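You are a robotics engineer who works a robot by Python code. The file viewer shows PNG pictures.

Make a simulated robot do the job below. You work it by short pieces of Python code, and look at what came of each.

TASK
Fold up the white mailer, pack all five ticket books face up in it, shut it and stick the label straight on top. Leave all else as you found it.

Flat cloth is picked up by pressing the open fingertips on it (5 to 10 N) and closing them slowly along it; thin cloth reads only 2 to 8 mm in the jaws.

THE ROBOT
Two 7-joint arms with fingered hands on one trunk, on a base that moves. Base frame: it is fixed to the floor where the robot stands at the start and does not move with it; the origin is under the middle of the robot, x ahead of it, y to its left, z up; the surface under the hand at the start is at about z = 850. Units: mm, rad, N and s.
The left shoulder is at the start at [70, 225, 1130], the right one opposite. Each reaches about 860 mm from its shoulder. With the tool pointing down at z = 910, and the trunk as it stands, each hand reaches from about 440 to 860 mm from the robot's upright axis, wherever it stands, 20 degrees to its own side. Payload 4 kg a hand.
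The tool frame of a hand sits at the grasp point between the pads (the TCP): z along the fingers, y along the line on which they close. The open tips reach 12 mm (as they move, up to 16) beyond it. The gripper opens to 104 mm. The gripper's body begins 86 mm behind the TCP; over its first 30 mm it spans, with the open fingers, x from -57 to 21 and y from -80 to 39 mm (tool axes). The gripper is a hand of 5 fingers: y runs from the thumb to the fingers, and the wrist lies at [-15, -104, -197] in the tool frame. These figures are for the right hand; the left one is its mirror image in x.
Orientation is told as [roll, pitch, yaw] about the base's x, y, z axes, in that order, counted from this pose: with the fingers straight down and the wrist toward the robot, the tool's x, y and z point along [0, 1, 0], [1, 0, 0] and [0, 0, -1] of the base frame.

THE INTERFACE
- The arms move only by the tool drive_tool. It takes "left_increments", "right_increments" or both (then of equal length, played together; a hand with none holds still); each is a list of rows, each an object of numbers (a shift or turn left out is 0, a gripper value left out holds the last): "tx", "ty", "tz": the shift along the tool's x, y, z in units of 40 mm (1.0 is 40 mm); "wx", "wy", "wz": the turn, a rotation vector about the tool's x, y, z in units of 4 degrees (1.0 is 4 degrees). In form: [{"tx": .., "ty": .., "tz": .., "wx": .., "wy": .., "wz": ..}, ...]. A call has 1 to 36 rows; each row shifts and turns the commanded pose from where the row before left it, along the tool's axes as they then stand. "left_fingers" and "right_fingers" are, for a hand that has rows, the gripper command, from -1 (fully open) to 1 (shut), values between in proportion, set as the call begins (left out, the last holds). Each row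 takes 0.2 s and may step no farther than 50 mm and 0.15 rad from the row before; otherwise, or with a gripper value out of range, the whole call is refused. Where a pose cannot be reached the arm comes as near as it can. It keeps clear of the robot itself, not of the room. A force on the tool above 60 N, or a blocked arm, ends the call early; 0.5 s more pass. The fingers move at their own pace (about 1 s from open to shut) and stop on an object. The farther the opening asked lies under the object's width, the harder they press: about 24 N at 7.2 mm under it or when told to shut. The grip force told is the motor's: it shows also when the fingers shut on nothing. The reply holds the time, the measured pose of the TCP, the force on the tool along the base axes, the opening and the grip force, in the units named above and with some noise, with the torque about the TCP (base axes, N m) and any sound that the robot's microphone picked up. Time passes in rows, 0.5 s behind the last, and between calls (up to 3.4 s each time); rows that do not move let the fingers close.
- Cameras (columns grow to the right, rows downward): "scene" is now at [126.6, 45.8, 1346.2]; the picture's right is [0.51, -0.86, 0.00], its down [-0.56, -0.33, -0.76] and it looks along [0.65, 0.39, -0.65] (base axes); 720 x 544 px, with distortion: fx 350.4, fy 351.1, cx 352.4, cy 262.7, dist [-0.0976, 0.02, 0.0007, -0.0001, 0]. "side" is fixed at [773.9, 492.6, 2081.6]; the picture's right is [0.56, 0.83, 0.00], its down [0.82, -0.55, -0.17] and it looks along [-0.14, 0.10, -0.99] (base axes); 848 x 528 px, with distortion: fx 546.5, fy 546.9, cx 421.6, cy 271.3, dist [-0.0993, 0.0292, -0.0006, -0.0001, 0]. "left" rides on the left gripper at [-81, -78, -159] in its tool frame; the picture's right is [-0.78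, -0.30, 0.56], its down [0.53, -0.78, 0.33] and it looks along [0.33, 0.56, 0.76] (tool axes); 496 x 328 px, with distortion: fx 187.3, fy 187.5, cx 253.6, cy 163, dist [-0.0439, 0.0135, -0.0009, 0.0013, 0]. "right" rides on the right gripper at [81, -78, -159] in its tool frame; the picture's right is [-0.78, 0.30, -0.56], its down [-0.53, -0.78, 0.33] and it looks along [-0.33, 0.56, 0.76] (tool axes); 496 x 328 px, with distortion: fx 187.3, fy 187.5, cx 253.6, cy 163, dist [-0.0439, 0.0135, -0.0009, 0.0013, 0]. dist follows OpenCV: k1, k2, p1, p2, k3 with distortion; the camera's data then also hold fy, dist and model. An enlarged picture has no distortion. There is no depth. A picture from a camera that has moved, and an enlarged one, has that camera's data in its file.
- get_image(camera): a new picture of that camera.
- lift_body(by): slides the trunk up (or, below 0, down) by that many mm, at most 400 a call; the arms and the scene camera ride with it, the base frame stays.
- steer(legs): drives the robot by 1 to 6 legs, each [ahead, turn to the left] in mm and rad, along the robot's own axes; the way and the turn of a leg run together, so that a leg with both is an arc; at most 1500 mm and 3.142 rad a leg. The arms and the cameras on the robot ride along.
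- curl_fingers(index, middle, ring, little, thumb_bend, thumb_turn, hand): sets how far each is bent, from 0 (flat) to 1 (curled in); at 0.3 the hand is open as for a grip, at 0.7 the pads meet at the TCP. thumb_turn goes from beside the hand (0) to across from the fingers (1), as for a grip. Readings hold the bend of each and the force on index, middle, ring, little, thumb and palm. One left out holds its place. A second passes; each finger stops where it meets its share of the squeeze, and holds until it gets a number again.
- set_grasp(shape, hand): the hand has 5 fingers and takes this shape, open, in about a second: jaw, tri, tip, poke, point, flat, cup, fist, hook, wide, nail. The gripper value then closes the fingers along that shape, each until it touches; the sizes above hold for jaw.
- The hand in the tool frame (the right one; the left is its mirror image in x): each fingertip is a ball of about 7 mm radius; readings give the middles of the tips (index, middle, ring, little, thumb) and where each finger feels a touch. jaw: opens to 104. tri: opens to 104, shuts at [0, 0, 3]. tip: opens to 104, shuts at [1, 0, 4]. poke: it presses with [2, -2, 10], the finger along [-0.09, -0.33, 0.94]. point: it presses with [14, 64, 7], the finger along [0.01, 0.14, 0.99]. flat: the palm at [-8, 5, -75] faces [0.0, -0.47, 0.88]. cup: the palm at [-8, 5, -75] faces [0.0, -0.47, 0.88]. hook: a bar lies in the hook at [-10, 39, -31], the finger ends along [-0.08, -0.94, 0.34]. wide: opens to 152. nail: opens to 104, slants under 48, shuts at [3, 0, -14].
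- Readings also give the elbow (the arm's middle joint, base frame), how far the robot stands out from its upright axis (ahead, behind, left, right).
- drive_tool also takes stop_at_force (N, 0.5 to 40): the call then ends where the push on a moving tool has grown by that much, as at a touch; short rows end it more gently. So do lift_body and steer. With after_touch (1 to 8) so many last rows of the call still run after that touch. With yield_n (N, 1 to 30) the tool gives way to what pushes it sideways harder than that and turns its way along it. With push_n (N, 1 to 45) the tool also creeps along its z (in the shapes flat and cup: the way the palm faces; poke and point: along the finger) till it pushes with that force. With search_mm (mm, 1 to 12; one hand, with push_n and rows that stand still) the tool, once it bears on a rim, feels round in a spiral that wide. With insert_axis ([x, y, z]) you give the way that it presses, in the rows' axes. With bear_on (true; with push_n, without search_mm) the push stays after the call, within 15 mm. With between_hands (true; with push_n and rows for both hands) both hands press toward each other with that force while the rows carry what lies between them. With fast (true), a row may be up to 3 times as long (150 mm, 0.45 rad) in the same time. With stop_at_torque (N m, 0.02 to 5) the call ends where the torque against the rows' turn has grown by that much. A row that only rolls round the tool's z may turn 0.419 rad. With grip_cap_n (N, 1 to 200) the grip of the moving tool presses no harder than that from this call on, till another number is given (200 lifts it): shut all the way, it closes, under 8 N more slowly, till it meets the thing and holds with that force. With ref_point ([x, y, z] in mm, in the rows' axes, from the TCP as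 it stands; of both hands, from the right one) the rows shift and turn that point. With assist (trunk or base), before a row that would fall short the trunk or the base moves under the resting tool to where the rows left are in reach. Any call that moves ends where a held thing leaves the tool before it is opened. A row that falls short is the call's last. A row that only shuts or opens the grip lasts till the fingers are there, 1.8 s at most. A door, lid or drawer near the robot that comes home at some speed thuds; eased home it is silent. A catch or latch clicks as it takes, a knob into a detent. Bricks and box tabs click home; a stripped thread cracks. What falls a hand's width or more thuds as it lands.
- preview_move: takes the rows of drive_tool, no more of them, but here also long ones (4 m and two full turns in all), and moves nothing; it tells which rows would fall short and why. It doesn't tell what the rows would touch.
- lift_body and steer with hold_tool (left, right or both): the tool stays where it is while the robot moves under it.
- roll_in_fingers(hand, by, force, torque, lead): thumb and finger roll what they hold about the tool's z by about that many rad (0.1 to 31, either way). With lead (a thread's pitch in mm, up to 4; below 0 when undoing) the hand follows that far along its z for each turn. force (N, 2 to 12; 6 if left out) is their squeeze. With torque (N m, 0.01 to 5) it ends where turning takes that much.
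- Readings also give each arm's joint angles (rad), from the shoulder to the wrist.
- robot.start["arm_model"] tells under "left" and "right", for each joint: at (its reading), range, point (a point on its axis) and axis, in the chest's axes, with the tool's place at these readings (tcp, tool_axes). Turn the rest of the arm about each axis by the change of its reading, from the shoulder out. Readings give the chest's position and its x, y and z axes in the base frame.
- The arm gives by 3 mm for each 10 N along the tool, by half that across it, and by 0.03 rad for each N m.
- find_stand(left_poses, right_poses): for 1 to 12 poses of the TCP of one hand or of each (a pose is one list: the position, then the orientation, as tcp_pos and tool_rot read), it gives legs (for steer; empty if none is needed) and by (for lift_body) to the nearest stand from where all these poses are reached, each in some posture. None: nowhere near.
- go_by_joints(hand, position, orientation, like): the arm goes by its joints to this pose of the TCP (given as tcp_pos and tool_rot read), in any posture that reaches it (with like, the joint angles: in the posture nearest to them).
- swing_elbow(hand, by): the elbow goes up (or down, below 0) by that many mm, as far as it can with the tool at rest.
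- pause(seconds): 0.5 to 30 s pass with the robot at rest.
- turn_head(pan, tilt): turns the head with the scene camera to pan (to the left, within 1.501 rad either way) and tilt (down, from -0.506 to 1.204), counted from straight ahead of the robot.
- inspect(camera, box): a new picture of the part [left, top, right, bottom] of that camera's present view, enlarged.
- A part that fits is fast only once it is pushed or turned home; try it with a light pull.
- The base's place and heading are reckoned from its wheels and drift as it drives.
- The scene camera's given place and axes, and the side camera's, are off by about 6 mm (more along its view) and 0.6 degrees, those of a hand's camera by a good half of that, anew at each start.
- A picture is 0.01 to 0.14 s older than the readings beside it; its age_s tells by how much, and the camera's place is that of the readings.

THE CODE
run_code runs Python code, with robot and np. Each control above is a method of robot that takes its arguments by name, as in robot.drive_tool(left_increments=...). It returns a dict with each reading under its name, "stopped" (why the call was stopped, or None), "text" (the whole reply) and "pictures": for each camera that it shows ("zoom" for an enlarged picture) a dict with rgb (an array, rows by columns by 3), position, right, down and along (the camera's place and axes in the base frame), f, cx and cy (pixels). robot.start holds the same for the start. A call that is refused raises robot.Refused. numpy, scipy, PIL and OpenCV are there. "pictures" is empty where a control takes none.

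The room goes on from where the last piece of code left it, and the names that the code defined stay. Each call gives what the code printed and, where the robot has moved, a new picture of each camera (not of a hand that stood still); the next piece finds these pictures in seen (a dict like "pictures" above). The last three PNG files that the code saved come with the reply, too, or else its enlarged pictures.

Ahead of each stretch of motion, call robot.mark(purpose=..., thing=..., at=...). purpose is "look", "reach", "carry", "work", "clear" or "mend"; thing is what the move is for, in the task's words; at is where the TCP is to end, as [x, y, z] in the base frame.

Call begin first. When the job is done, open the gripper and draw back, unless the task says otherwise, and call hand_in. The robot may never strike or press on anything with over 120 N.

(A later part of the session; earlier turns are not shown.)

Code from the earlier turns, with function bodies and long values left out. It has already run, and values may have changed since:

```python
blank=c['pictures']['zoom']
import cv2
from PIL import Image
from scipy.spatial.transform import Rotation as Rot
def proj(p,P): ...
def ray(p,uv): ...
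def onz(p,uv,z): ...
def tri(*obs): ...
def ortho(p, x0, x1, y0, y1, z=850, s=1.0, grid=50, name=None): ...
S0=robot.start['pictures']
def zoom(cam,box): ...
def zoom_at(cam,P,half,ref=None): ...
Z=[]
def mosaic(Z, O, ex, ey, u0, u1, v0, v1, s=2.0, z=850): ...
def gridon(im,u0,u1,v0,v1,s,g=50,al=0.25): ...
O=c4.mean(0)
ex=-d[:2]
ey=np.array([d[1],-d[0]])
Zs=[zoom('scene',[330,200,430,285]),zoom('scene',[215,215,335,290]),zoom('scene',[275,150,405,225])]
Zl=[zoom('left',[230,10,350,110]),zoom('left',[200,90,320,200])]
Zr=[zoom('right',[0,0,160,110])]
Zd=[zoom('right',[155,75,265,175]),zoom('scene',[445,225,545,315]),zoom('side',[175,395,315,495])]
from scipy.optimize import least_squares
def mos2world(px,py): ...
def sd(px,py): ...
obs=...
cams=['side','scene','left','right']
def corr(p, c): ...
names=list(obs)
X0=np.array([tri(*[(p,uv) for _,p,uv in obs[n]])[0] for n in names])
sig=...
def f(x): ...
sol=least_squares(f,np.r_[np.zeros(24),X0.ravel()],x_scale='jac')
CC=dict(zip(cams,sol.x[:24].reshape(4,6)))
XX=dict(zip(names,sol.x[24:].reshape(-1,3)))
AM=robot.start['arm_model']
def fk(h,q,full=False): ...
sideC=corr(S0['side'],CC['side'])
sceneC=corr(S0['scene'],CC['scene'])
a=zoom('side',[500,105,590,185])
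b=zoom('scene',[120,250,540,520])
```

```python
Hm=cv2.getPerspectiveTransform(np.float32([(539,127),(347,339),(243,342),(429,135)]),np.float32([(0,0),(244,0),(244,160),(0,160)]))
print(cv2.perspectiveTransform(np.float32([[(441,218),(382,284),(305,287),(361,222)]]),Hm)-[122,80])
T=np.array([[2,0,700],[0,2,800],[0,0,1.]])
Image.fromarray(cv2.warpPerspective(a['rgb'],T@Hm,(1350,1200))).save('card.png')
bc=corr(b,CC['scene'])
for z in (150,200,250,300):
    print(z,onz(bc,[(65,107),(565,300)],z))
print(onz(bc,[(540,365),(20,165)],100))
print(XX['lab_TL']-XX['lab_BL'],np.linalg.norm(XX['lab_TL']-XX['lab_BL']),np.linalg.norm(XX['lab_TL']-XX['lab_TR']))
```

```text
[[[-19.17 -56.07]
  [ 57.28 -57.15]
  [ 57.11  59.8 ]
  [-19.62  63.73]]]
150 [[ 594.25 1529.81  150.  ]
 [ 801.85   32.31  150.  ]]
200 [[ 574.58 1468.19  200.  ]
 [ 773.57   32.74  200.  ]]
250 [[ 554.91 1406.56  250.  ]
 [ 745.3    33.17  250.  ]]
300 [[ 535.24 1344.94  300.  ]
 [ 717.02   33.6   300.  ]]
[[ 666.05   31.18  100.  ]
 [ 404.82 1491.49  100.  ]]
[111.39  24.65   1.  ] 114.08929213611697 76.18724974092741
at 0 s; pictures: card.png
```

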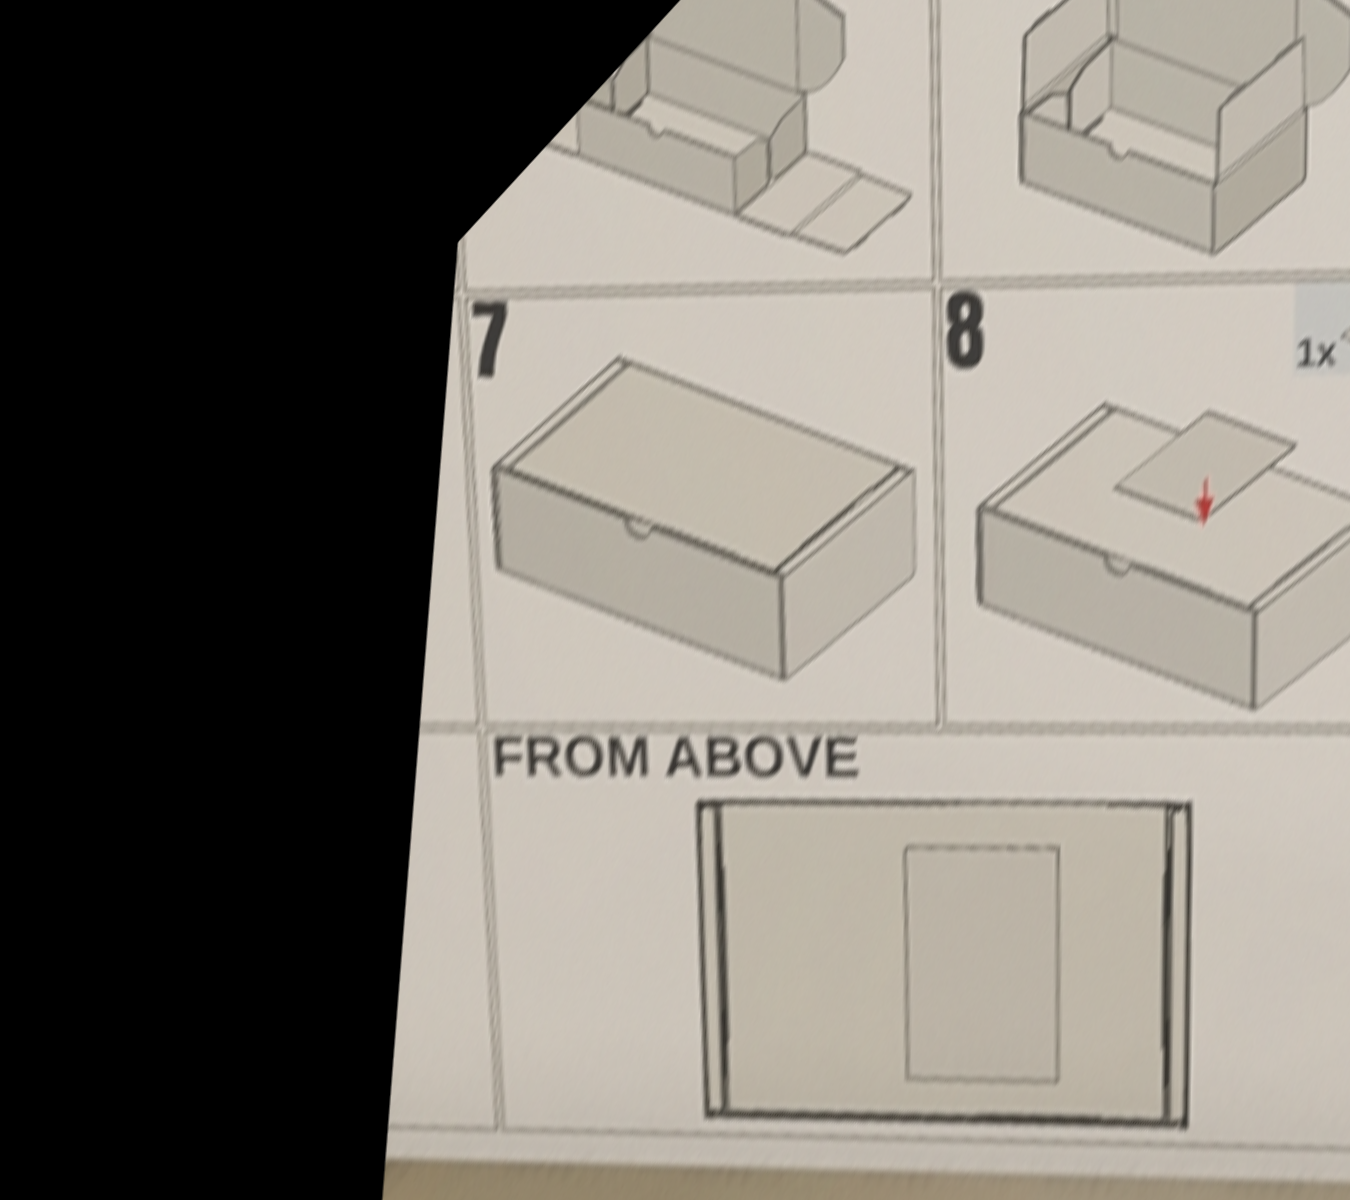

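```python
for n,(s_,c_) in {'cardTL':((706,32),(56,90)),'cardTR':((582,178),(167,96)),'cardBL':((623,52),(56,192))}.items():
    print(n,tri((sideC,s_),(sceneC,c_)))
print('card foot',onz(sideC,[(500,174),(563,225),(667,105),(623,52)],855))
# box frame from the adjusted points
vdir=XX['Rin_far']-XX['Rin_near']+XX['Rslot_far']-XX['Rslot_near']+XX['lidR']+XX['lidL']-XX['RFtop']-XX['LFtop'];vdir[2]=0;vdir/=np.linalg.norm(vdir)
udir=np.array([vdir[1],-vdir[0],0])
Oc=(XX['Lslot_far']+XX['Rslot_near'])/2;Oc[2]=853
print(Oc,np.degrees(np.arctan2(vdir[1],vdir[0])))
def tobox(P): 
    d=np.asarray(P)-Oc; return np.stack([d@udir,d@vdir,d[...,2]],-1)
for n in names: print(n,tobox(XX[n]))
print(tobox(np.array([tri((sideC,(582,178)),(sceneC,(167,96)))[0],tri((sideC,(706,32)),(sceneC,(56,90)))[0]])))
print(tobox(onz(sideC,[(500,174),(563,225),(667,105),(623,52)],855)))
print('edge',tobox(onz(sideC,[(163,385),(400,184),(612,2),(832,200),(520,528)],853)))
b1=zoom('side',[585,175,725,335]);b2=zoom('scene',[160,125,280,180]);b3=zoom('scene',[415,150,530,230])
```

```text
cardTL (array([ 558.61, 1328.28, 1120.84]), array([1.13, 1.13]))
cardTR (array([ 661.98,  927.71, 1116.98]), array([0.64, 0.64]))
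cardBL (array([ 424.8 , 1345.35,  841.75]), array([1.48, 1.48]))
card foot [[ 515.53  889.43  855.  ]
 [ 698.05  938.9   855.  ]
 [ 600.62 1339.43  855.  ]
 [ 427.18 1337.26  855.  ]]
[676.09 509.34 853.  ] 16.34481480403626
Rin_far [279.9   71.72   1.63]
Rin_near [279.78 -72.     1.78]
RFear_a [190.77 -85.08   2.04]
RFear_b [ 191.03 -136.63    1.85]
RFear_c [ 165.97 -149.44    2.86]
RBear_b [191.2  136.8    1.92]
RBear_c [167.08 149.13   2.4 ]
Rslot_far [114.7   40.95   2.19]
Rslot_near [114.52 -41.03   2.12]
Lslot_far [-114.52   41.03    3.1 ]
RFtop [ 118.47 -153.98    2.11]
LFtop [-118.17 -153.92    2.52]
notchR [  10.62 -153.85    1.78]
notchL [ -11.31 -154.3     2.47]
Rflap_a [177.7  275.68   2.26]
Rflap_b [178.27 221.13   2.08]
Lflap_a [-177.45  275.38    3.7 ]
Lflap_b [-177.35  221.37    4.  ]
lidL [-110.62  306.09    3.74]
lidR [110.61 306.53   2.25]
Router_near [199.09 -78.46   1.17]
Router_far [198.78  78.8    1.8 ]
lab_TL [390.91 -66.11  73.2 ]
lab_TR [466.92 -71.37  72.97]
lab_BL [ 383.22 -179.93   72.2 ]
lab_BR [ 458.84 -185.06   71.94]
[[-405.44  104.2   263.98]
 [-818.91  117.73  267.84]]
[[-409.92  -47.1     2.  ]
 [-406.02  141.96    2.  ]
 [-817.78  161.18    2.  ]
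 [-864.51   -5.85    2.  ]]
edge [[ 457.01 -327.91    0.  ]
 [-241.99 -213.22    0.  ]
 [-966.63 -109.67    0.  ]
 [-889.48  622.78    0.  ]
 [ 184.64  478.01    0.  ]]
at 0 s; pictures: 029_zoom.png, 030_zoom.png, 031_zoom.png
```

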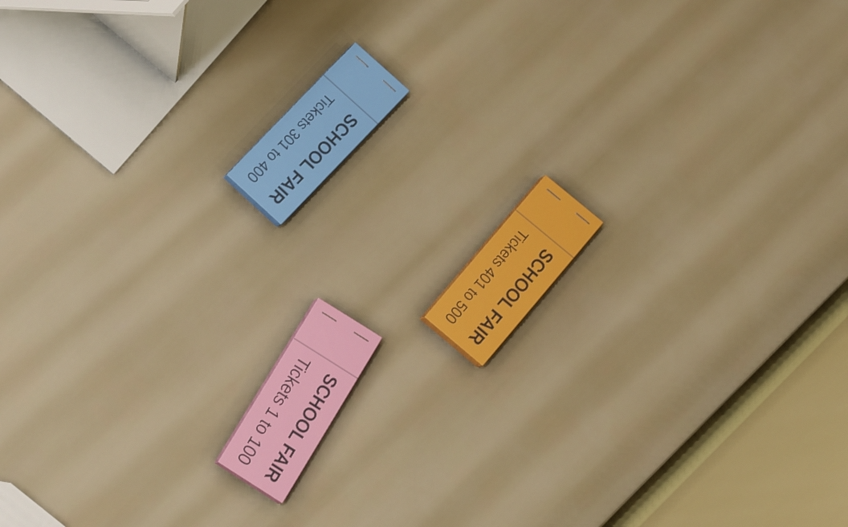

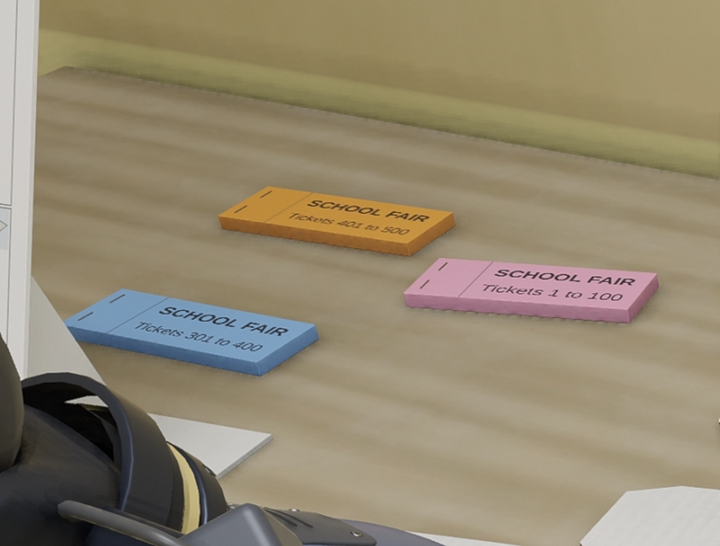

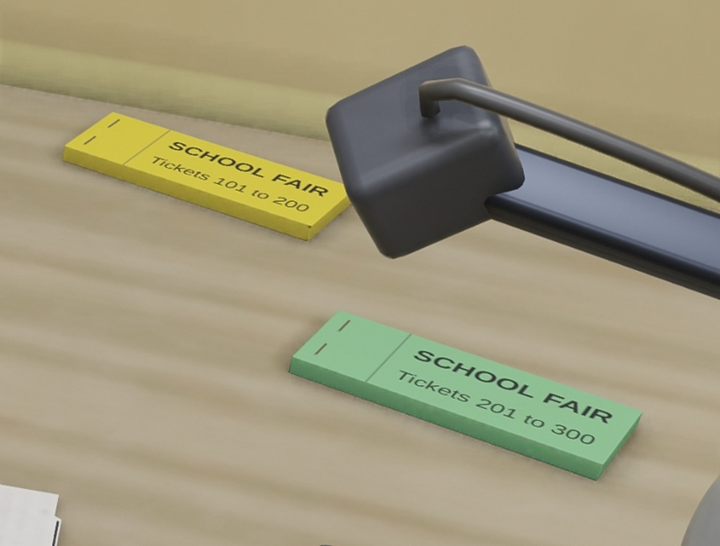

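```python
b1c=corr(b1,CC['side']);b2c=corr(b2,CC['scene']);b3c=corr(b3,CC['scene'])
pr={'blue':[((281,224),(318,324)),((227,177),(258,362)),((408,90),(120,289))],
'orange':[((484,365),(454,212)),((426,318),(410,243)),((545,176),(219,216)),((603,223),(268,186))],
'pink':[((284,502),(658,273)),((219,460),(628,309)),((318,298),(404,293)),((382,340),(440,258))]}
for k,l in pr.items():
    for s_,c_ in l:
        X,r=tri((b1c,s_),(b2c,c_));print(k,X,tobox(X),r)
print('green',tobox(onz(b3c,[(341,311),(642,412),(600,465),(291,359)],864)))
print('yellow',tobox(onz(b3c,[(106,113),(310,228),(64,147)],864)))
h1=zoom('scene',[95,135,280,290]);h2=zoom('side',[210,115,360,260]);h3=zoom('left',[120,110,300,290])
```

```text
blue [ 798.43 1007.9   864.31] [-443.98  257.7    11.31] [0.81 0.81]
blue [748.47 998.23 863.53] [-448.77  207.04   10.53] [0.42 0.42]
blue [ 770.55 1144.67  864.88] [-583.08  269.44   11.88] [0.41 0.41]
orange [ 959.1  1063.9   864.05] [-452.51  427.64   11.05] [0.82 0.82]
orange [ 909.83 1051.31  863.73] [-454.29  376.82   10.73] [0.71 0.71]
orange [ 876.13 1185.84  864.69] [-592.87  382.34   11.69] [0.03 0.03]
orange [ 926.01 1198.05  865.19] [-590.55  433.64   12.19] [0.17 0.17]
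pink [956.37 889.46 862.92] [-285.88  375.93    9.92] [0.87 0.87]
pink [907.79 869.65 863.27] [-280.55  323.73   10.27] [0.98 0.98]
pink [855.2  997.46 863.9 ] [-417.99  309.24   10.9 ] [0.16 0.16]
pink [ 903.85 1017.06  863.5 ] [-423.1   361.44   10.5 ] [0.65 0.65]
green [[390.56 238.93  11.  ]
 [516.66 183.92  11.  ]
 [495.86 136.74  11.  ]
 [369.3  189.91  11.  ]]
yellow [[266.73 421.9   11.  ]
 [375.19 317.39  11.  ]
 [249.14 375.43  11.  ]]
at 0 s; pictures: 032_zoom.png, 033_zoom.png, 034_zoom.png
```

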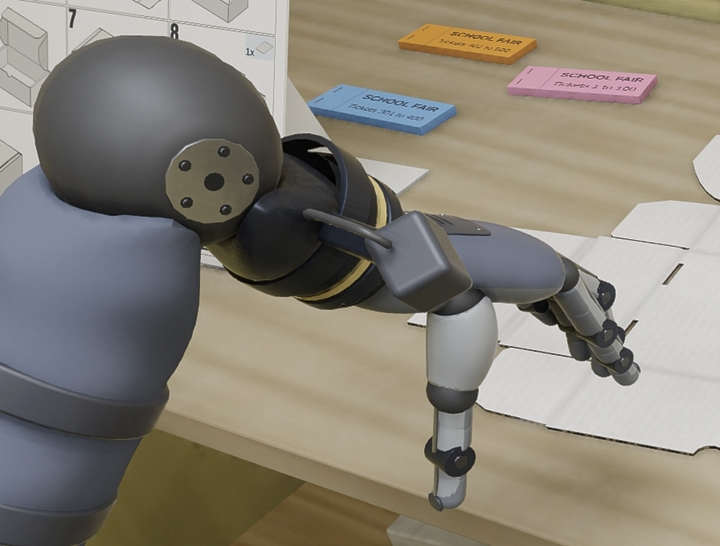

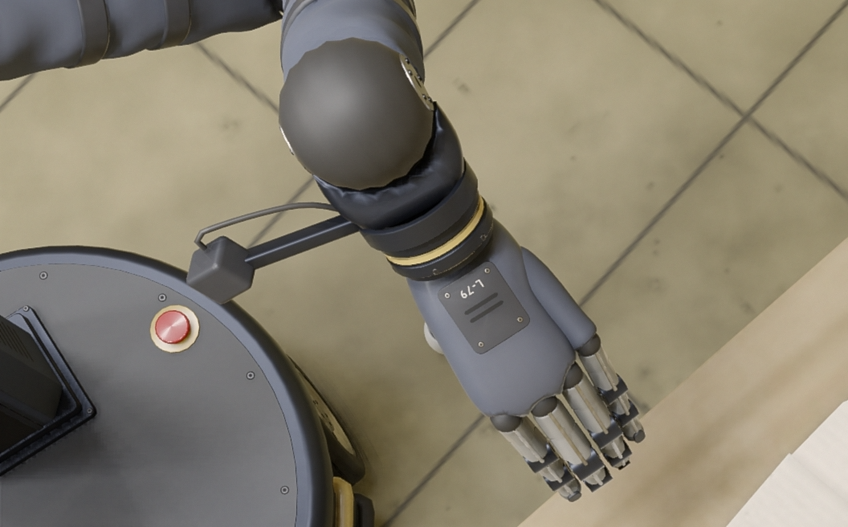

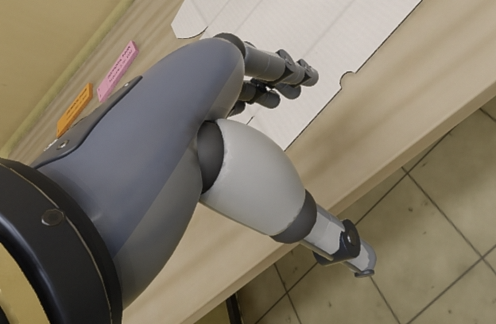

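```python
R0=np.array([[0,1,0],[1,0,0],[0,0,-1.]]).T
def rpy2R(r): return Rot.from_euler('xyz',r).as_matrix()@R0
def R2rpy(R): return Rot.from_matrix(R@R0.T).as_euler('xyz')
st=robot.start
Pl=np.array(st['left_tcp_pos']);Rl=rpy2R(st['left_tool_rot'])
h1c=corr(h1,CC['scene']);h2c=corr(h2,CC['side']);h3c=corr(h3,CC['left'])
def totool(X): return (X-Pl)@Rl
pts={'idx_mcp':[(h1c,(563,277)),(h2c,(508,416)),(h3c,(232,50))],
'idx_pip':[(h1c,(601,333)),(h2c,(543,463)),(h3c,(283,67))],
'idx_dip':[(h1c,(619,359)),(h2c,(560,483)),(h3c,(302,74))],
'idx_tip':[(h1c,(627,374)),(h3c,(310,78))],
'th_base':[(h1c,(460,305)),(h3c,(205,158))],
'th_mcp':[(h1c,(452,393)),(h3c,(293,217))],
'th_ip':[(h1c,(450,457)),(h3c,(340,247))],
'th_tip':[(h1c,(450,494)),(h3c,(362,258))],
'th_nail':[(h1c,(436,502)),(h3c,(364,273))],
'wrist':[(h1c,(158,130)),(h2c,(357,115))],
'cam':[(h1c,(420,260)),(h2c,(219,270))]}
for k,o in pts.items():
    X,r=tri(*o);print(k,totool(X),r)
print('wrist r',125*np.linalg.norm(Pl+Rl@[15,-104,-197]-h1c['position'])/h1['f'], 77*np.linalg.norm(Pl+Rl@[15,-104,-197]-h2c['position'])/h2['f'])
```

```text
idx_mcp [ -8.51  30.27 -78.87] [0.13 2.13 2.2 ]
idx_pip [ -6.29  48.03 -33.74] [1.15 0.69 0.6 ]
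idx_dip [ -5.02  56.45 -10.43] [1.15 1.05 0.81]
idx_tip [-4.24 59.    1.23] [0.4 0.4]
th_base [  1.77 -20.99 -88.95] [0.3 0.3]
th_mcp [ -4.27 -43.02 -54.85] [0.08 0.08]
th_ip [ -1.8  -53.83 -22.39] [0.19 0.19]
th_tip [  0.75 -58.79  -1.03] [0.06 0.06]
th_nail [  3.28 -65.24   0.33] [0.35 0.35]
wrist [  18.21 -101.64 -203.21] [0.86 0.86]
cam [ -83.05  -84.54 -173.59] [0.27 0.27]
wrist r 54.3134489822561 40.7347601007409
at 0 s; pictures: none, as the robot has not moved
```

```python
lib = r'''
import numpy as np, cv2
from scipy.spatial.transform import Rotation as Rot, Slerp
rad=np.radians; deg=np.degrees
class G: pass
def Rz(a): return Rot.from_euler('z',rad(a)).as_matrix()
def Rx(a): return Rot.from_euler('x',rad(a)).as_matrix()
def Ry(a): return Rot.from_euler('y',rad(a)).as_matrix()
# box frame: u right, v away, w up.  G.O origin (base frame), G.B axes as columns
def setbox(O,head):
    a=rad(head); G.O=np.array(O,float); G.head=head
    G.B=np.array([[np.sin(a),-np.cos(a),0],[np.cos(a),np.sin(a),0],[0,0,1]]).T
def W(p): return np.asarray(p,float)@G.B.T+G.O
def Bx(P): return (np.asarray(P,float)-G.O)@G.B
RB0=np.array([[-1,0,0],[0,1,0],[0,0,-1.]]).T
def ori(yaw=0,tilt=0,lean=0):
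    # box-frame tool orientation. yaw: left positive; tilt: fingers forward (wrist back, down); lean: fingers to the left
    return Rz(yaw)@Rx(tilt)@Ry(lean)@RB0
def pose(p,R,pt=(0,0,0)):
    # box-frame TCP pose that puts the tool point pt at p
    return (np.asarray(p,float)-R@np.asarray(pt,float),R)
def toW(ps): return (W(ps[0]),G.B@ps[1])
def toB(ps): return (Bx(ps[0]),G.B.T@ps[1])
def meas(h,r=None):
    r=r or G.r; return (np.array(r[h+'_tcp_pos'],float),rpy2R(r[h+'_tool_rot']))
def tips(h,r=None):
    P,R=meas(h,r); return Bx(P+np.array((r or G.r)[h+'_fingertips'])@R.T)
def seglen(a,b,step,astep):
    return max(np.linalg.norm(b[0]-a[0])/step,Rot.from_matrix(a[1].T@b[1]).magnitude()/astep)
def resample(ps,n,step,astep):
    L=np.r_[0,np.cumsum([max(seglen(a,b,step,astep),1e-6) for a,b in zip(ps[:-1],ps[1:])])]
    sl=Slerp(L,Rot.from_matrix([p[1] for p in ps])); P=np.array([p[0] for p in ps])
    t=np.clip(np.linspace(0,L[-1],n+1)[1:],0,L[-1])
    return [(np.array([np.interp(x,L,P[:,k]) for k in range(3)]),sl(x).as_matrix()) for x in t]
def plen(ps,step,astep): return sum(seglen(a,b,step,astep) for a,b in zip(ps[:-1],ps[1:]))
def rows_of(start,ps):
    out=[];a=start
    for b in ps:
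        t=a[1].T@(b[0]-a[0])/40; w=Rot.from_matrix(a[1].T@b[1]).as_rotvec()/rad(4)
        out.append(dict(tx=float(t[0]),ty=float(t[1]),tz=float(t[2]),wx=float(w[0]),wy=float(w[1]),wz=float(w[2])));a=b
    return out
def plan(L=None,R=None,step=35,astep=0.12,exact=False,hold=0):
    paths={h:[G.cmd[h]]+[toW(p) for p in v] for h,v in (('left',L),('right',R)) if v is not None}
    if exact: out={h:p[1:] for h,p in paths.items()}
    else:
        n=max(1,int(np.ceil(max(plen(p,step,astep) for p in paths.values())-1e-3)))
        out={h:resample(p,n,step,astep) for h,p in paths.items()}
    return {h:p+[p[-1]]*hold for h,p in out.items()}
def show(r,hs=('left','right')):
    print('t',r['time'],'stopped:',r['stopped'])
    extra=[l for l in r['text'].split('\n') if not any(l.startswith(k) for k in ('time','left_','right_','trunk','robot x','stands','chest','head pan'))]
    if extra: print(' |'.join(extra))
    for h in hs:
        p,Rm=toB(meas(h,r))
        print(h,'tcp',p,'F',np.array(r[h+'_ft_force'])@G.B,'ff',r[h+'_finger forces'],'gap',r[h+'_finger_gap'],'err',(meas(h,r)[0]-G.cmd[h][0])@G.B)
def take(r,quiet=False,hs=('left','right')):
    G.r=r; G.log.append({k:v for k,v in r.items() if k!='pictures'})
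    if not quiet: show(r,hs)
    return r
def sync(*hs):
    for h in hs or ('left','right'): G.cmd[h]=meas(h)
def go(L=None,R=None,lf=None,rf=None,step=35,astep=0.12,exact=False,hold=0,quiet=False,**kw):
    pl=plan(L,R,step,astep,exact,hold); n=len(next(iter(pl.values())))
    for i in range(0,n,36):
        args=dict(kw)
        for h,p in pl.items():
            args[h+'_increments']=rows_of(G.cmd[h],p[i:i+36])
        if lf is not None and i==0: args['left_fingers']=lf
        if rf is not None and i==0: args['right_fingers']=rf
        r=robot.drive_tool(**args)
        for h,p in pl.items(): G.cmd[h]=p[i:i+36][-1]
        take(r,quiet or (i+36<n and not r['stopped']),tuple(pl))
        if r['stopped'] or 'push_n' in kw or 'yield_n' in kw:
            sync(*pl)
            if r['stopped']: break
    return r
def preview(L=None,R=None,step=35,astep=0.12):
    pl=plan(L,R,step,astep); n=len(next(iter(pl.values())))
    if n>36: pl=plan(L,R,step*n/35,astep*n/35)
    r=robot.preview_move(**{h+'_increments':rows_of(G.cmd[h],p) for h,p in pl.items()}); print(n,'rows:',r['text'])
def mark(purpose,thing,p): robot.mark(purpose=purpose,thing=thing,at=[float(x) for x in W(p)])
def cur(h): return toB(G.cmd[h])
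def shifted(h,d): p,R=cur(h); return (p+np.asarray(d,float),R)
# ---- box model (angles in degrees, 0 = flat)
def hinge(p,ax,a):
    T=np.eye(4);T[:3,:3]=Rot.from_rotvec(np.array(ax,float)*rad(a)).as_matrix();T[:3,3]=np.array(p)-T[:3,:3]@np.array(p);return T
HZ=1.0
def boxT(A):
    g=lambda k:A.get(k,0.); T={'base':np.eye(4)}
    T['F']=hinge((0,-77,HZ),(-1,0,0),g('F'));T['K']=hinge((0,77,HZ),(1,0,0),g('K'))
    T['lid']=T['K']@hinge((0,154.5,HZ),(1,0,0),g('lid'));T['tuck']=T['lid']@hinge((0,306.3,HZ),(1,0,0),g('tuck'))
    for s,n in ((1,'R'),(-1,'L')):
        ax=(0,-s,0)
        T['Fe'+n]=T['F']@hinge((s*118.3,0,HZ),ax,g('Fe'+n));T['Ke'+n]=T['K']@hinge((s*118.3,0,HZ),ax,g('Ke'+n))
        T['fl'+n]=T['lid']@hinge((s*110.6,0,HZ),ax,g('fl'+n))
        T['o'+n]=hinge((s*120.6,0,HZ),ax,g('o'+n));T['r'+n]=T['o'+n]@hinge((s*199,0,HZ),ax,g('i'+n)/2)
        T['i'+n]=T['r'+n]@hinge((s*205.5,0,HZ),ax,g('i'+n)/2)
    return T
POLY={'base':[(-120.6,-77),(120.6,-77),(120.6,77),(-120.6,77)],'F':[(-118.3,-77),(118.3,-77),(118.3,-154),(-118.3,-154)],
'K':[(-118.3,77),(118.3,77),(118.3,154.5),(-118.3,154.5)],'lid':[(-110.6,154.5),(110.6,154.5),(110.6,306.3),(-110.6,306.3)],
'tuck':[(-105.5,306.3),(105.5,306.3),(105.5,356),(99,371),(85,377),(-85,377),(-99,371),(-105.5,356)]}
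for s,n in ((1,'R'),(-1,'L')):
    e=[(118.3,80.5),(187,80.5),(191,85),(191,136.7),(166.5,149.3),(118.3,152)]
    POLY['Fe'+n]=[(s*a,-b) for a,b in e];POLY['Ke'+n]=[(s*a,b) for a,b in e]
    POLY['fl'+n]=[(s*a,b) for a,b in [(110.6,158),(122,159),(133,165),(145,174),(156,186),(167,202),(177.7,221.2),(177.7,275.5),(110.6,299.5)]]
    POLY['o'+n]=[(s*a,b) for a,b in [(120.6,-78.6),(199,-78.6),(199,78.6),(120.6,78.6)]]
    POLY['r'+n]=[(s*a,b) for a,b in [(199,-74.8),(205.5,-74.8),(205.5,74.8),(199,74.8)]]
    POLY['i'+n]=[(s*a,b) for a,b in [(205.5,-74.5),(279.8,-72),(279.8,72),(205.5,74.5)]]
def ppt(A,k,uv,z=HZ):
    T=boxT(A)[k];uv=np.atleast_2d(uv);P=np.c_[uv,np.full(len(uv),z)];return np.squeeze(P@T[:3,:3].T+T[:3,3])
def polydist(P,T,poly):
    q=(P-T[:3,3])@T[:3,:3];a=np.array(poly,float);b=np.roll(a,-1,0);d=b-a
    rel=q[:,None,:2]-a[None];t=np.clip((rel*d).sum(-1)/(d*d).sum(-1),0,1)
    de=np.linalg.norm(rel-t[...,None]*d,axis=-1).min(1)
    cr=d[None,:,0]*rel[...,1]-d[None,:,1]*rel[...,0];ins=(cr>=0).all(1)|(cr<=0).all(1)
    return np.hypot(np.where(ins,0,de),q[:,2]-HZ)-1
# ---- hand model (right hand; left is mirrored)
MCP=np.array([[9,30,-76],[-11,32,-75],[-29,30,-78],[-46,22,-90.]])
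def finger(m,tip,l1=47,l2=36):
    d=tip-m;L=np.linalg.norm(d);e=d/L
    if L>=l1+l2: return m+e*l1
    x=(l1*l1-l2*l2+L*L)/(2*L);n=np.cross(e,[1,0,0]);n/=np.linalg.norm(n)
    return m+e*x+n*np.sqrt(max(l1*l1-x*x,0))
def handpts(h,tp):
    s=np.array([1,1,1.]) if h=='right' else np.array([-1,1,1.]);tp=np.array(tp,float)*s
    C=[];Wr=np.array([-15,-104,-197.]);Fl=Wr+np.array([0,60,80])
    C+=[('wrist',Wr,Wr,54),('flange',Wr,Wr+[0,45,60],43),('cam',np.array([83,-84,-170.]),np.array([83,-84,-170.]),26),('strut',Wr+[0,30,35],np.array([83,-84,-170.]),12)]
    for i,n in enumerate(['index','middle','ring','little']):
        C.append(('palm',Fl+[(1.5-i)*10,0,0],MCP[i]-[0,5,4],16));pp=finger(MCP[i],tp[i],*((47,36) if i<3 else (44,35)))
        e=(tp[i]-pp)/np.linalg.norm(tp[i]-pp)
        C+=[(n+'1',MCP[i],pp,9.5),(n+'2',pp,tp[i]-13*e,8.5),(n+'T',tp[i],tp[i],7)]
    tb=np.array([0,-21,-89.]);d=tp[4]-tb
    C+=[('th0',tb,tb+0.36*d+[0,-6,0],16),('th1',tb+0.4*d+[0,-6,0],tb+0.78*d+[0,-4,0],10),('thumbT',tp[4],tp[4],7)]
    P=[];r=[];nm=[]
    for n,a,b,rr in C:
        k=max(1,int(np.linalg.norm(b-a)/6)+1)
        for t in np.linspace(0,1,k): P.append((a+(b-a)*t)*s);r.append(rr);nm.append(n)
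    return np.array(P),np.array(r),np.array(nm)
def handB(h,ps,tp):
    P,r,nm=handpts(h,tp);return P@ps[1].T+ps[0],r,nm
def clear(h,ps,tp,A,lim=8,skip=()):
    P,r,nm=handB(h,ps,tp);T=boxT(A);out={}
    ds={k:polydist(P,T[k],POLY[k])-r for k in POLY if k not in skip};ds['table']=P[:,2]-r
    for k,d in ds.items():
        for n in set(nm[d<lim]): out[(str(n),k)]=round(float(d[nm==n].min()),1)
    return dict(sorted(out.items(),key=lambda kv:kv[1])[:7])
def hh(pl,tl,pr,tr):
    a,ra,na=handB('left',pl,tl);b,rb,nb=handB('right',pr,tr)
    d=np.linalg.norm(a[:,None]-b[None],axis=-1)-ra[:,None]-rb[None];i,j=np.unravel_index(d.argmin(),d.shape)
    return round(float(d[i,j]),1),str(na[i]),str(nb[j])
def overlay(p,A,name=None,z=HZ,scale=1,col=(255,0,0),keys=None):
    im=np.ascontiguousarray(p['rgb']).copy()
    if scale!=1: im=cv2.resize(im,None,fx=scale,fy=scale,interpolation=cv2.INTER_CUBIC)
    for k in keys or POLY:
        a=np.array(POLY[k],float);b=np.roll(a,-1,0);pts=np.concatenate([np.linspace(x,y,6) for x,y in zip(a,b)])
        uv=(proj(p,W(ppt(A,k,pts,z)))+0.5)*scale-0.5
        if np.abs(uv).max()<5000: cv2.polylines(im,[np.round(uv*8).astype(np.int32)],False,col,1,cv2.LINE_AA,3)
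    if name: Image.fromarray(im).save(name)
    return im
'''
exec(lib)
G.log=[];G.r=robot.start;G.cmd={};sync()
setbox(Oc,16.34)
JAW={'right':np.array(st['right_fingertips']),'left':np.array(st['left_fingertips'])}
overlay(corr(blank,CC['side']),{},'ov.png',z=2)
D=560
stand=W((0,-D,0));print(stand)
x,y,hd=st['robot x, y, heading'];a1=np.arctan2(stand[1]-y,stand[0]-x)
legs=[[0,float(a1-hd)],[float(np.hypot(stand[0]-x,stand[1]-y)),0],[0,float(rad(16.34)-a1)]];print(legs)
def asread(ps): P,R=toW(ps); return [float(v) for v in list(P)+list(R2rpy(R))]
print(robot.find_stand(left_poses=[asread(pose((-50,20,2),ori(-50,0),(-2,-2,10)))],right_poses=[asread(pose((40,-165,8),ori(0,30),(0,-24,-5))),asread(pose((40,-50,60),ori(0,0),(0,-24,-5)))])['text'])
```

```text
[138.71 351.79 853.  ]
[[0, 1.182032796511556], [376.3436521067099, 0], [0, -0.8998459967356824]]
legs: [[0.0, 1.107], [335.4, 0.0], [0.0, -1.107]]
by: 0.0
at 0 s; pictures: scene, side, ov.png
```

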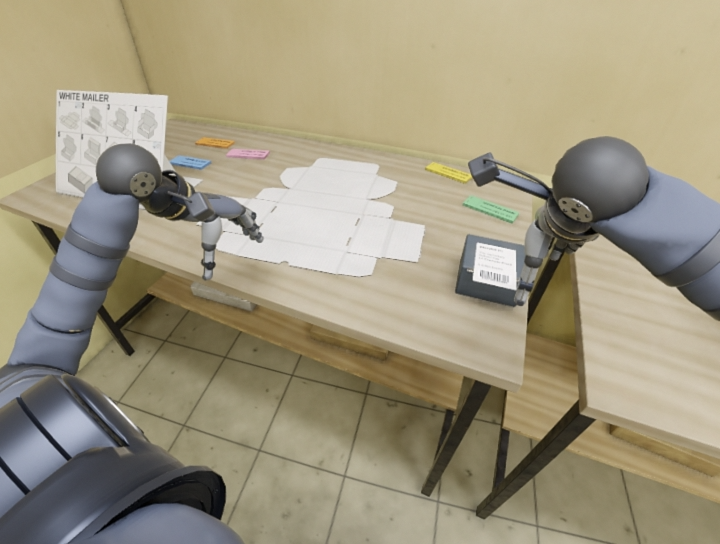

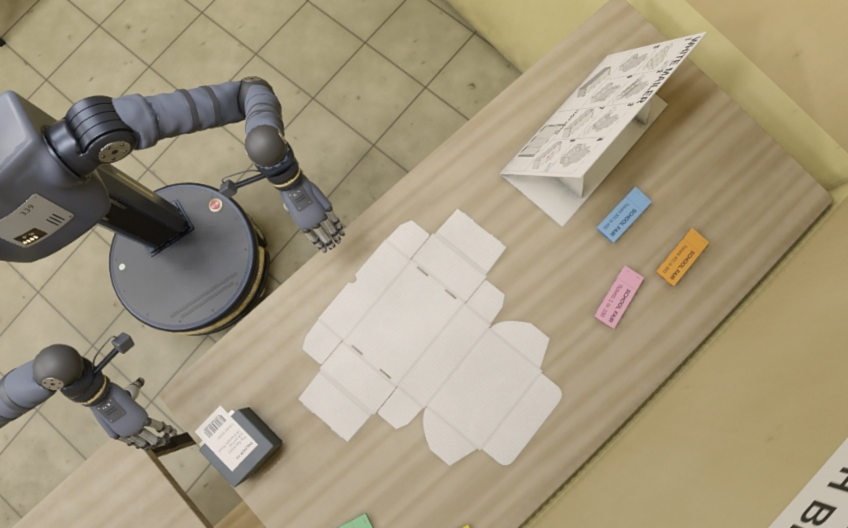

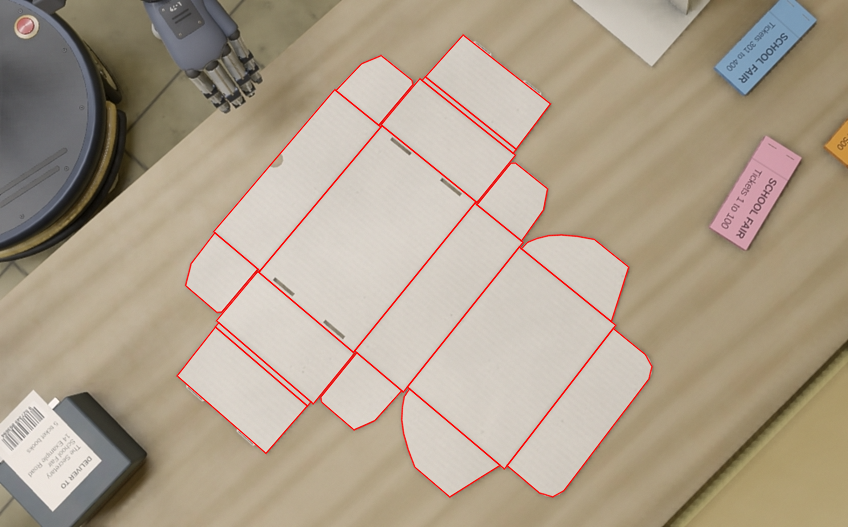

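```python
mark('reach','white mailer',(0,0,170))
r=take(robot.steer(legs=legs));sync()
r=take(robot.turn_head(pan=0.0,tilt=0.85));sync()
print(r['text'])
```

```text
t 8.0 stopped: None
left tcp [-459.03 -159.69  116.5 ] F [-0.02  0.63  0.2 ] ff [0.0, 0.0, 0.0, 0.1, 0.1, 0.0] gap 103.9 err [-432.89  113.37   -0.1 ]
right tcp [-12.43  -2.7  170.2 ] F [ 0.41 -0.74  0.  ] ff [0.1, 0.1, 0.1, 0.0, 0.1, 0.1] gap 103.7 err [-456.1   250.33    0.6 ]
t 9.4 stopped: None
left tcp [-459.41 -159.9   116.4 ] F [ 0.47 -0.87 -0.8 ] ff [0.0, 0.0, 0.1, 0.0, 0.1, 0.0] gap 103.9 err [-0.37 -0.2  -0.1 ]
right tcp [-12.96  -2.75 170.2 ] F [ 0.37 -0.52  0.1 ] ff [0.0, 0.0, 0.1, 0.0, 0.0, 0.1] gap 103.7 err [-0.54 -0.05  0.  ]
time: 9.4
left_tcp_pos: [393.4, 905.2, 969.4]
left_tool_rot: [0.001, 0.001, 0.298]
left_ft_force: [-0.7, -0.7, -0.8]
left_moment: [0.0, 0.0, -0.02]
left_finger_gap: 103.9
left_gripper_force: 0.0
left_shape: jaw
left_bend: [0.3, 0.3, 0.3, 0.3, 0.3, 0.97]
left_finger forces: [0.0, 0.0, 0.1, 0.0, 0.1, 0.0]
left_fingertips: [[-5.3, 58.0, 2.7], [10.5, 58.9, 3.8], [28.3, 59.3, 0.3], [43.2, 57.0, -19.3], [0.0, -59.1, 2.5]]
left_joint angles: [-0.047, 0.972, 0.663, 2.147, 1.127, -1.714, 0.161]
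left_elbow: [63.0, 851.2, 951.4]
right_tcp_pos: [669.8, 521.0, 1023.2]
right_tool_rot: [0.0, 0.001, 0.296]
right_ft_force: [-0.4, -0.5, 0.1]
right_moment: [0.0, 0.02, -0.04]
right_finger_gap: 103.7
right_gripper_force: 0.1
right_shape: jaw
right_bend: [0.3, 0.3, 0.3, 0.3, 0.3, 0.97]
right_finger forces: [0.0, 0.0, 0.1, 0.0, 0.0, 0.1]
right_fingertips: [[5.8, 57.7, 2.6], [-11.7, 58.7, 3.9], [-27.7, 59.0, -0.3], [-43.0, 57.4, -18.7], [-0.1, -59.5, 2.3]]
right_joint angles: [1.55, 0.269, -1.267, 1.703, -2.199, 1.73, -1.859]
right_elbow: [602.0, 179.4, 1129.9]
trunk travel left (down, up): [-625.0, 315.0]
robot x, y, heading: [139.7, 347.8, 0.293]
stands out: [634.0, 270.0, 575.0, 359.0]
chest position: [140.1, 347.5, 1129.3]
chest axes: [[0.9562, 0.2927, -0.0001], [-0.2927, 0.9562, -0.0002], [0.0001, 0.0002, 1.0]]
head pan, tilt: [0.002, 0.852]
at 9 s; pictures: scene, right, left, side
```

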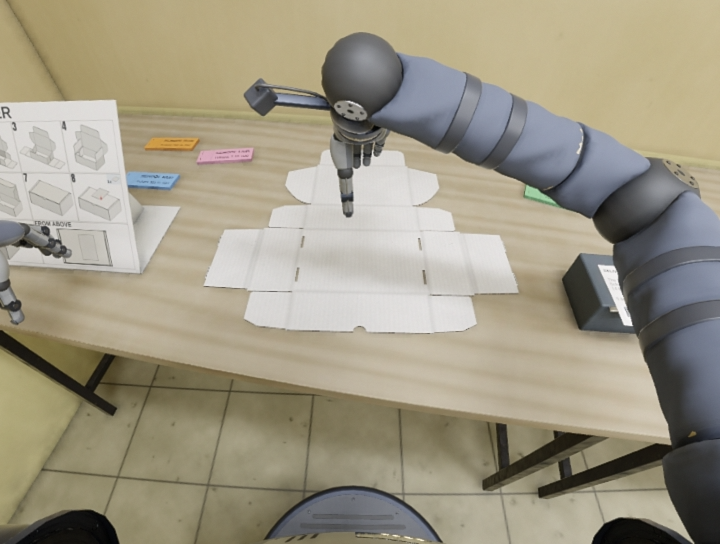

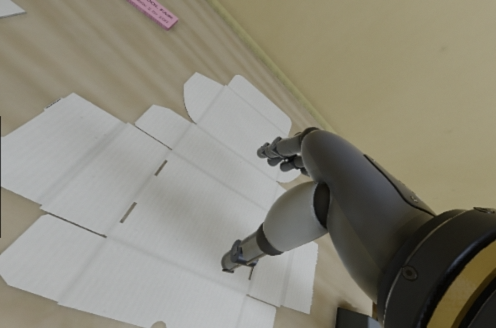

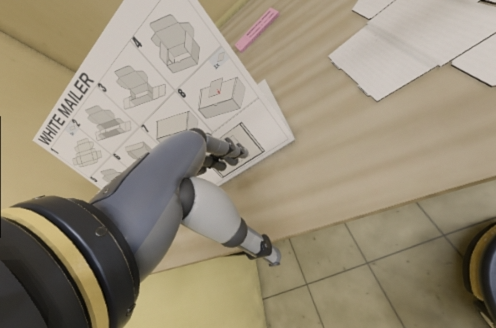

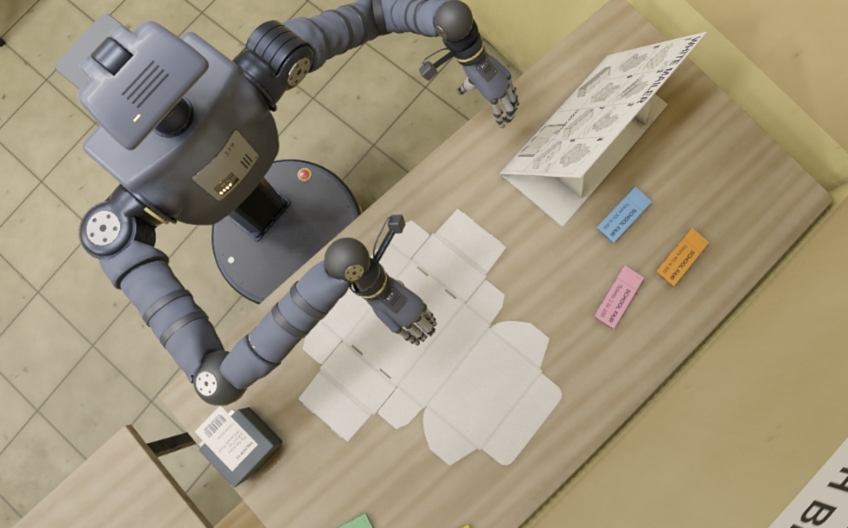

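```python
from scipy.ndimage import map_coordinates, gaussian_filter
def outline():
    E=[]  # (panel, a, b) with the board to the left going a->b
    for k,poly in POLY.items():
        a=np.array(poly,float)
        if np.sum(a[:,0]*np.roll(a[:,1],-1)-np.roll(a[:,0],-1)*a[:,1])<0: a=a[::-1]
        for p,q in zip(a,np.roll(a,-1,0)):
            L=np.linalg.norm(q-p)
            if L<20: continue
            n=np.array([(q-p)[1],-(q-p)[0]])/L
            for t in np.linspace(5,L-5,max(2,int(L/8))):
                x=p+(q-p)*t/L;o=np.array([[*(x+n*6),HZ]])
                if min(polydist(o,np.eye(4),POLY[j])[0] for j in POLY)<2: continue
                if abs(x[0])<16 and x[1]<-140: continue
                if abs(x[0])>275 and 20<abs(x[1])<62: continue
                if k.startswith('fl') and 159<x[1]<220: continue
                E.append((x,n))
    return np.array([e[0] for e in E]),np.array([e[1] for e in E])
EP,EN=outline()
def b2w(b,uv):  # b=(x,y,z_top,heading)
    a=rad(b[3]);return np.c_[b[0]+uv[:,0]*np.sin(a)+uv[:,1]*np.cos(a),b[1]-uv[:,0]*np.cos(a)+uv[:,1]*np.sin(a),np.full(len(uv),b[2])]
def find_edges(p,pc,b,rng):
    g=gaussian_filter(p['rgb'][...,2].astype(float),0.7);H,Wd=g.shape;out=[]
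    ts=np.arange(-rng,rng+.01,0.1)
    for i,(x,n) in enumerate(zip(EP,EN)):
        P=b2w(b,x+ts[:,None]*n)
        if ((P-pc['position'])@pc['along']).min()<50: continue
        uv=proj(pc,P)
        if uv.min()<3 or uv[:,0].max()>Wd-4 or uv[:,1].max()>H-4: continue
        s=map_coordinates(g,uv.T[::-1],order=1);top=np.percentile(g,85)
        if s[:5].mean()<0.8*top or s[-5:].mean()>s[:5].mean()-20: continue
        d=-np.gradient(gaussian_filter(s,1.5));j=np.argmax(d)
        if j<3 or j>len(s)-4: continue
        out.append((i,uv[j]))
    return np.array([o[0] for o in out],int),np.array([o[1] for o in out]).reshape(-1,2)
S1=dict(seen)
P1=[('scene',zoom('scene',[195,200,370,345])),('scene',zoom('scene',[350,200,525,345])),('scene',zoom('scene',[275,140,450,250])),
    ('right',zoom('right',[0,60,170,200])),('right',zoom('right',[0,200,190,328])),('right',zoom('right',[160,60,330,200])),('right',zoom('right',[170,200,340,328])),('left',zoom('left',[320,0,496,115]))]
P0=[('side',z) for z in Z]+[('scene',z) for z in Zs]+[('left',z) for z in Zl]+[('right',z) for z in Zr]
allp=[(0,c_,p) for c_,p in P0]+[(1,c_,p) for c_,p in P1]
x=np.r_[np.concatenate([CC[k] for k in cams]),Oc[0],Oc[1],855,16.34,Oc[0],Oc[1],16.34]
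def bb(x,s): return x[24:28] if s==0 else np.array([x[28],x[29],x[26],x[30]])
for rng in (10,6,3,2):
    M=[(s,c_,p,*find_edges(p,corr(p,x[6*cams.index(c_):][:6]),bb(x,s),rng)) for s,c_,p in allp]
    def f(x):
        r=[]
        for s,c_,p,idx,uv in M:
            if len(idx)==0: continue
            pc=corr(p,x[6*cams.index(c_):][:6]);b=bb(x,s);P=onz(pc,uv,b[2]).reshape(-1,3);a=rad(b[3]);d=P[:,:2]-b[:2]
            q=np.c_[d[:,0]*np.sin(a)-d[:,1]*np.cos(a),d[:,0]*np.cos(a)+d[:,1]*np.sin(a)]
            r.append(((q-EP[idx])*EN[idx]).sum(1)/0.7)
        return np.concatenate(r+[x[6*i:6*i+6]/sig[c_] for i,c_ in enumerate(cams)])
    sol=least_squares(f,x,loss='soft_l1',x_scale='jac');x=sol.x
    print(rng,[len(m[3]) for m in M],np.median(abs(sol.fun))*0.7,x[24:])
for i,k in enumerate(cams): print(k,x[6*i:6*i+3],deg(x[6*i+3:6*i+6]))
xcal=x.copy()
Image.fromarray(overlay(corr(S1['right'],x[18:24]),{},scale=2,z=2)).save('ov.png')
```

```text
10 [45, 28, 27, 39, 24, 42, 5, 57, 35, 85, 71, 29, 41, 71, 66, 60, 40, 15, 63, 25, 41] 0.1715952181400553 [672.13 506.74 856.19  16.37 674.76 502.27  16.13]
6 [46, 29, 29, 42, 25, 42, 6, 58, 35, 85, 71, 30, 41, 72, 72, 62, 42, 20, 65, 24, 41] 0.1694945247464985 [672.3  506.29 855.93  16.34 674.74 501.85  16.11]
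3 [49, 29, 30, 43, 25, 44, 6, 60, 36, 85, 71, 30, 42, 72, 72, 62, 43, 23, 64, 24, 42] 0.16122143148751947 [672.19 506.15 856.    16.33 674.6  501.73  16.1 ]
2 [50, 29, 30, 43, 27, 44, 6, 60, 36, 85, 73, 30, 42, 72, 72, 62, 44, 24, 63, 24, 42] 0.16108867845568922 [672.26 506.14 855.9   16.33 674.63 501.71  16.1 ]
side [-4.97 -1.12  3.53] [-0.38 -0.03  0.32]
scene [ -1.07  -2.05 -16.29] [-0.48 -0.38 -0.42]
left [ 4.11  2.34 -4.31] [ 0.56  0.17 -0.1 ]
right [0.72 1.86 2.65] [-0.16 -0.18  0.02]
at 9 s; pictures: ov.png
```

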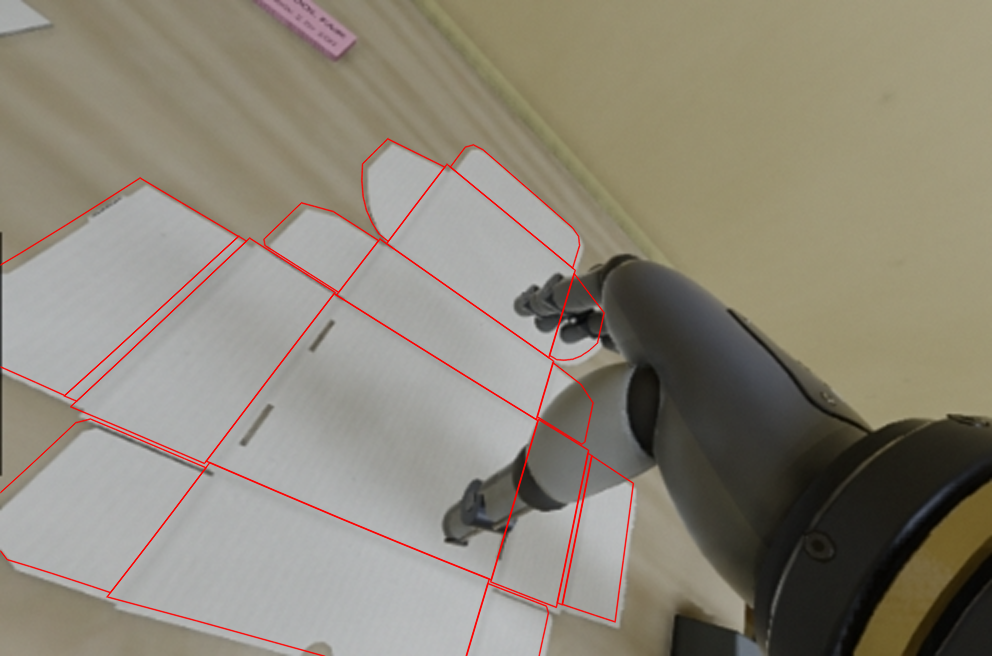

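```python
CC={k:xcal[6*i:6*i+6] for i,k in enumerate(cams)}
def drift(b0,b1):
    Rd=Rz(b1[-1]-b0[-1]);return Rd,np.array([b1[0],b1[1],0])-Rd@np.array([b0[0],b0[1],0])
G.drift=drift(bb(xcal,0),bb(xcal,1))
def cal(cam,p):
    q=corr(p,CC[cam])
    if cam=='side':
        Rd,td=G.drift;q['position']=Rd@q['position']+td
        for k in ('right','down','along'): q[k]=Rd@q[k]
    return q
def look(cam,p,half):
    # calibrated enlarged picture round the box-frame point p
    ref=cal(cam,robot.get_image(camera=cam)['pictures'][cam])
    return cal(cam,zoom_at(cam,W(p),half,ref))
def save(p,name): Image.fromarray(p['rgb'] if isinstance(p,dict) else p).save(name)
setbox((674.63,501.71,853.9),16.1)
mark('reach','white mailer',(-50,20,40))
take(robot.set_grasp(shape='poke',hand='left'),hs=())
take(robot.set_grasp(shape='nail',hand='right'),hs=())
for h in ('left','right'): print(h,G.r[h+'_fingertips'],G.r[h+'_bend'],G.r[h+'_finger_gap'])
Lh=pose((-50,20,35),ori(-50,0),(-2,-2,10))
Rn=pose((35,-175,45),ori(0,30),(0,-24,-5))
preview(L=[pose((-300,-120,110),ori(-20,0)),Lh],R=[Rn])
print(hh(Lh,G.r['left_fingertips'],Rn,G.r['right_fingertips']))
```

```text
t 11.0 stopped: None
t 11.9 stopped: None
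left [[-2.2, 0.1, 3.2], [8.7, -4.0, -47.3], [24.8, -7.7, -55.0], [37.2, -9.4, -61.3], [-5.4, -2.8, -41.4]] [0.71, 0.93, 0.95, 0.96, 1.0, 1.0] 0.3
right [[1.4, 57.9, 4.1], [-9.0, -3.4, -46.5], [-25.2, -7.0, -52.2], [-37.0, -8.5, -54.5], [-0.1, -59.5, 2.3]] [0.31, 0.92, 0.93, 0.92, 0.3, 0.97] 103.1
14 rows: every row is in reach
left fingertips at the last pose, as now bent (base frame): [[681.0, 552.0, 897.0], [684.0, 563.0, 947.0], [691.0, 578.0, 955.0], [696.0, 589.0, 961.0], [677.0, 550.0, 941.0]]
right fingertips at the last pose, as now bent (base frame): [[588.0, 442.0, 933.0], [517.0, 411.0, 945.0], [515.0, 393.0, 948.0], [514.0, 381.0, 950.0], [491.0, 412.0, 876.0]]
(98.3, 'cam', 'palm')
at 12 s; pictures: scene, left, side
```

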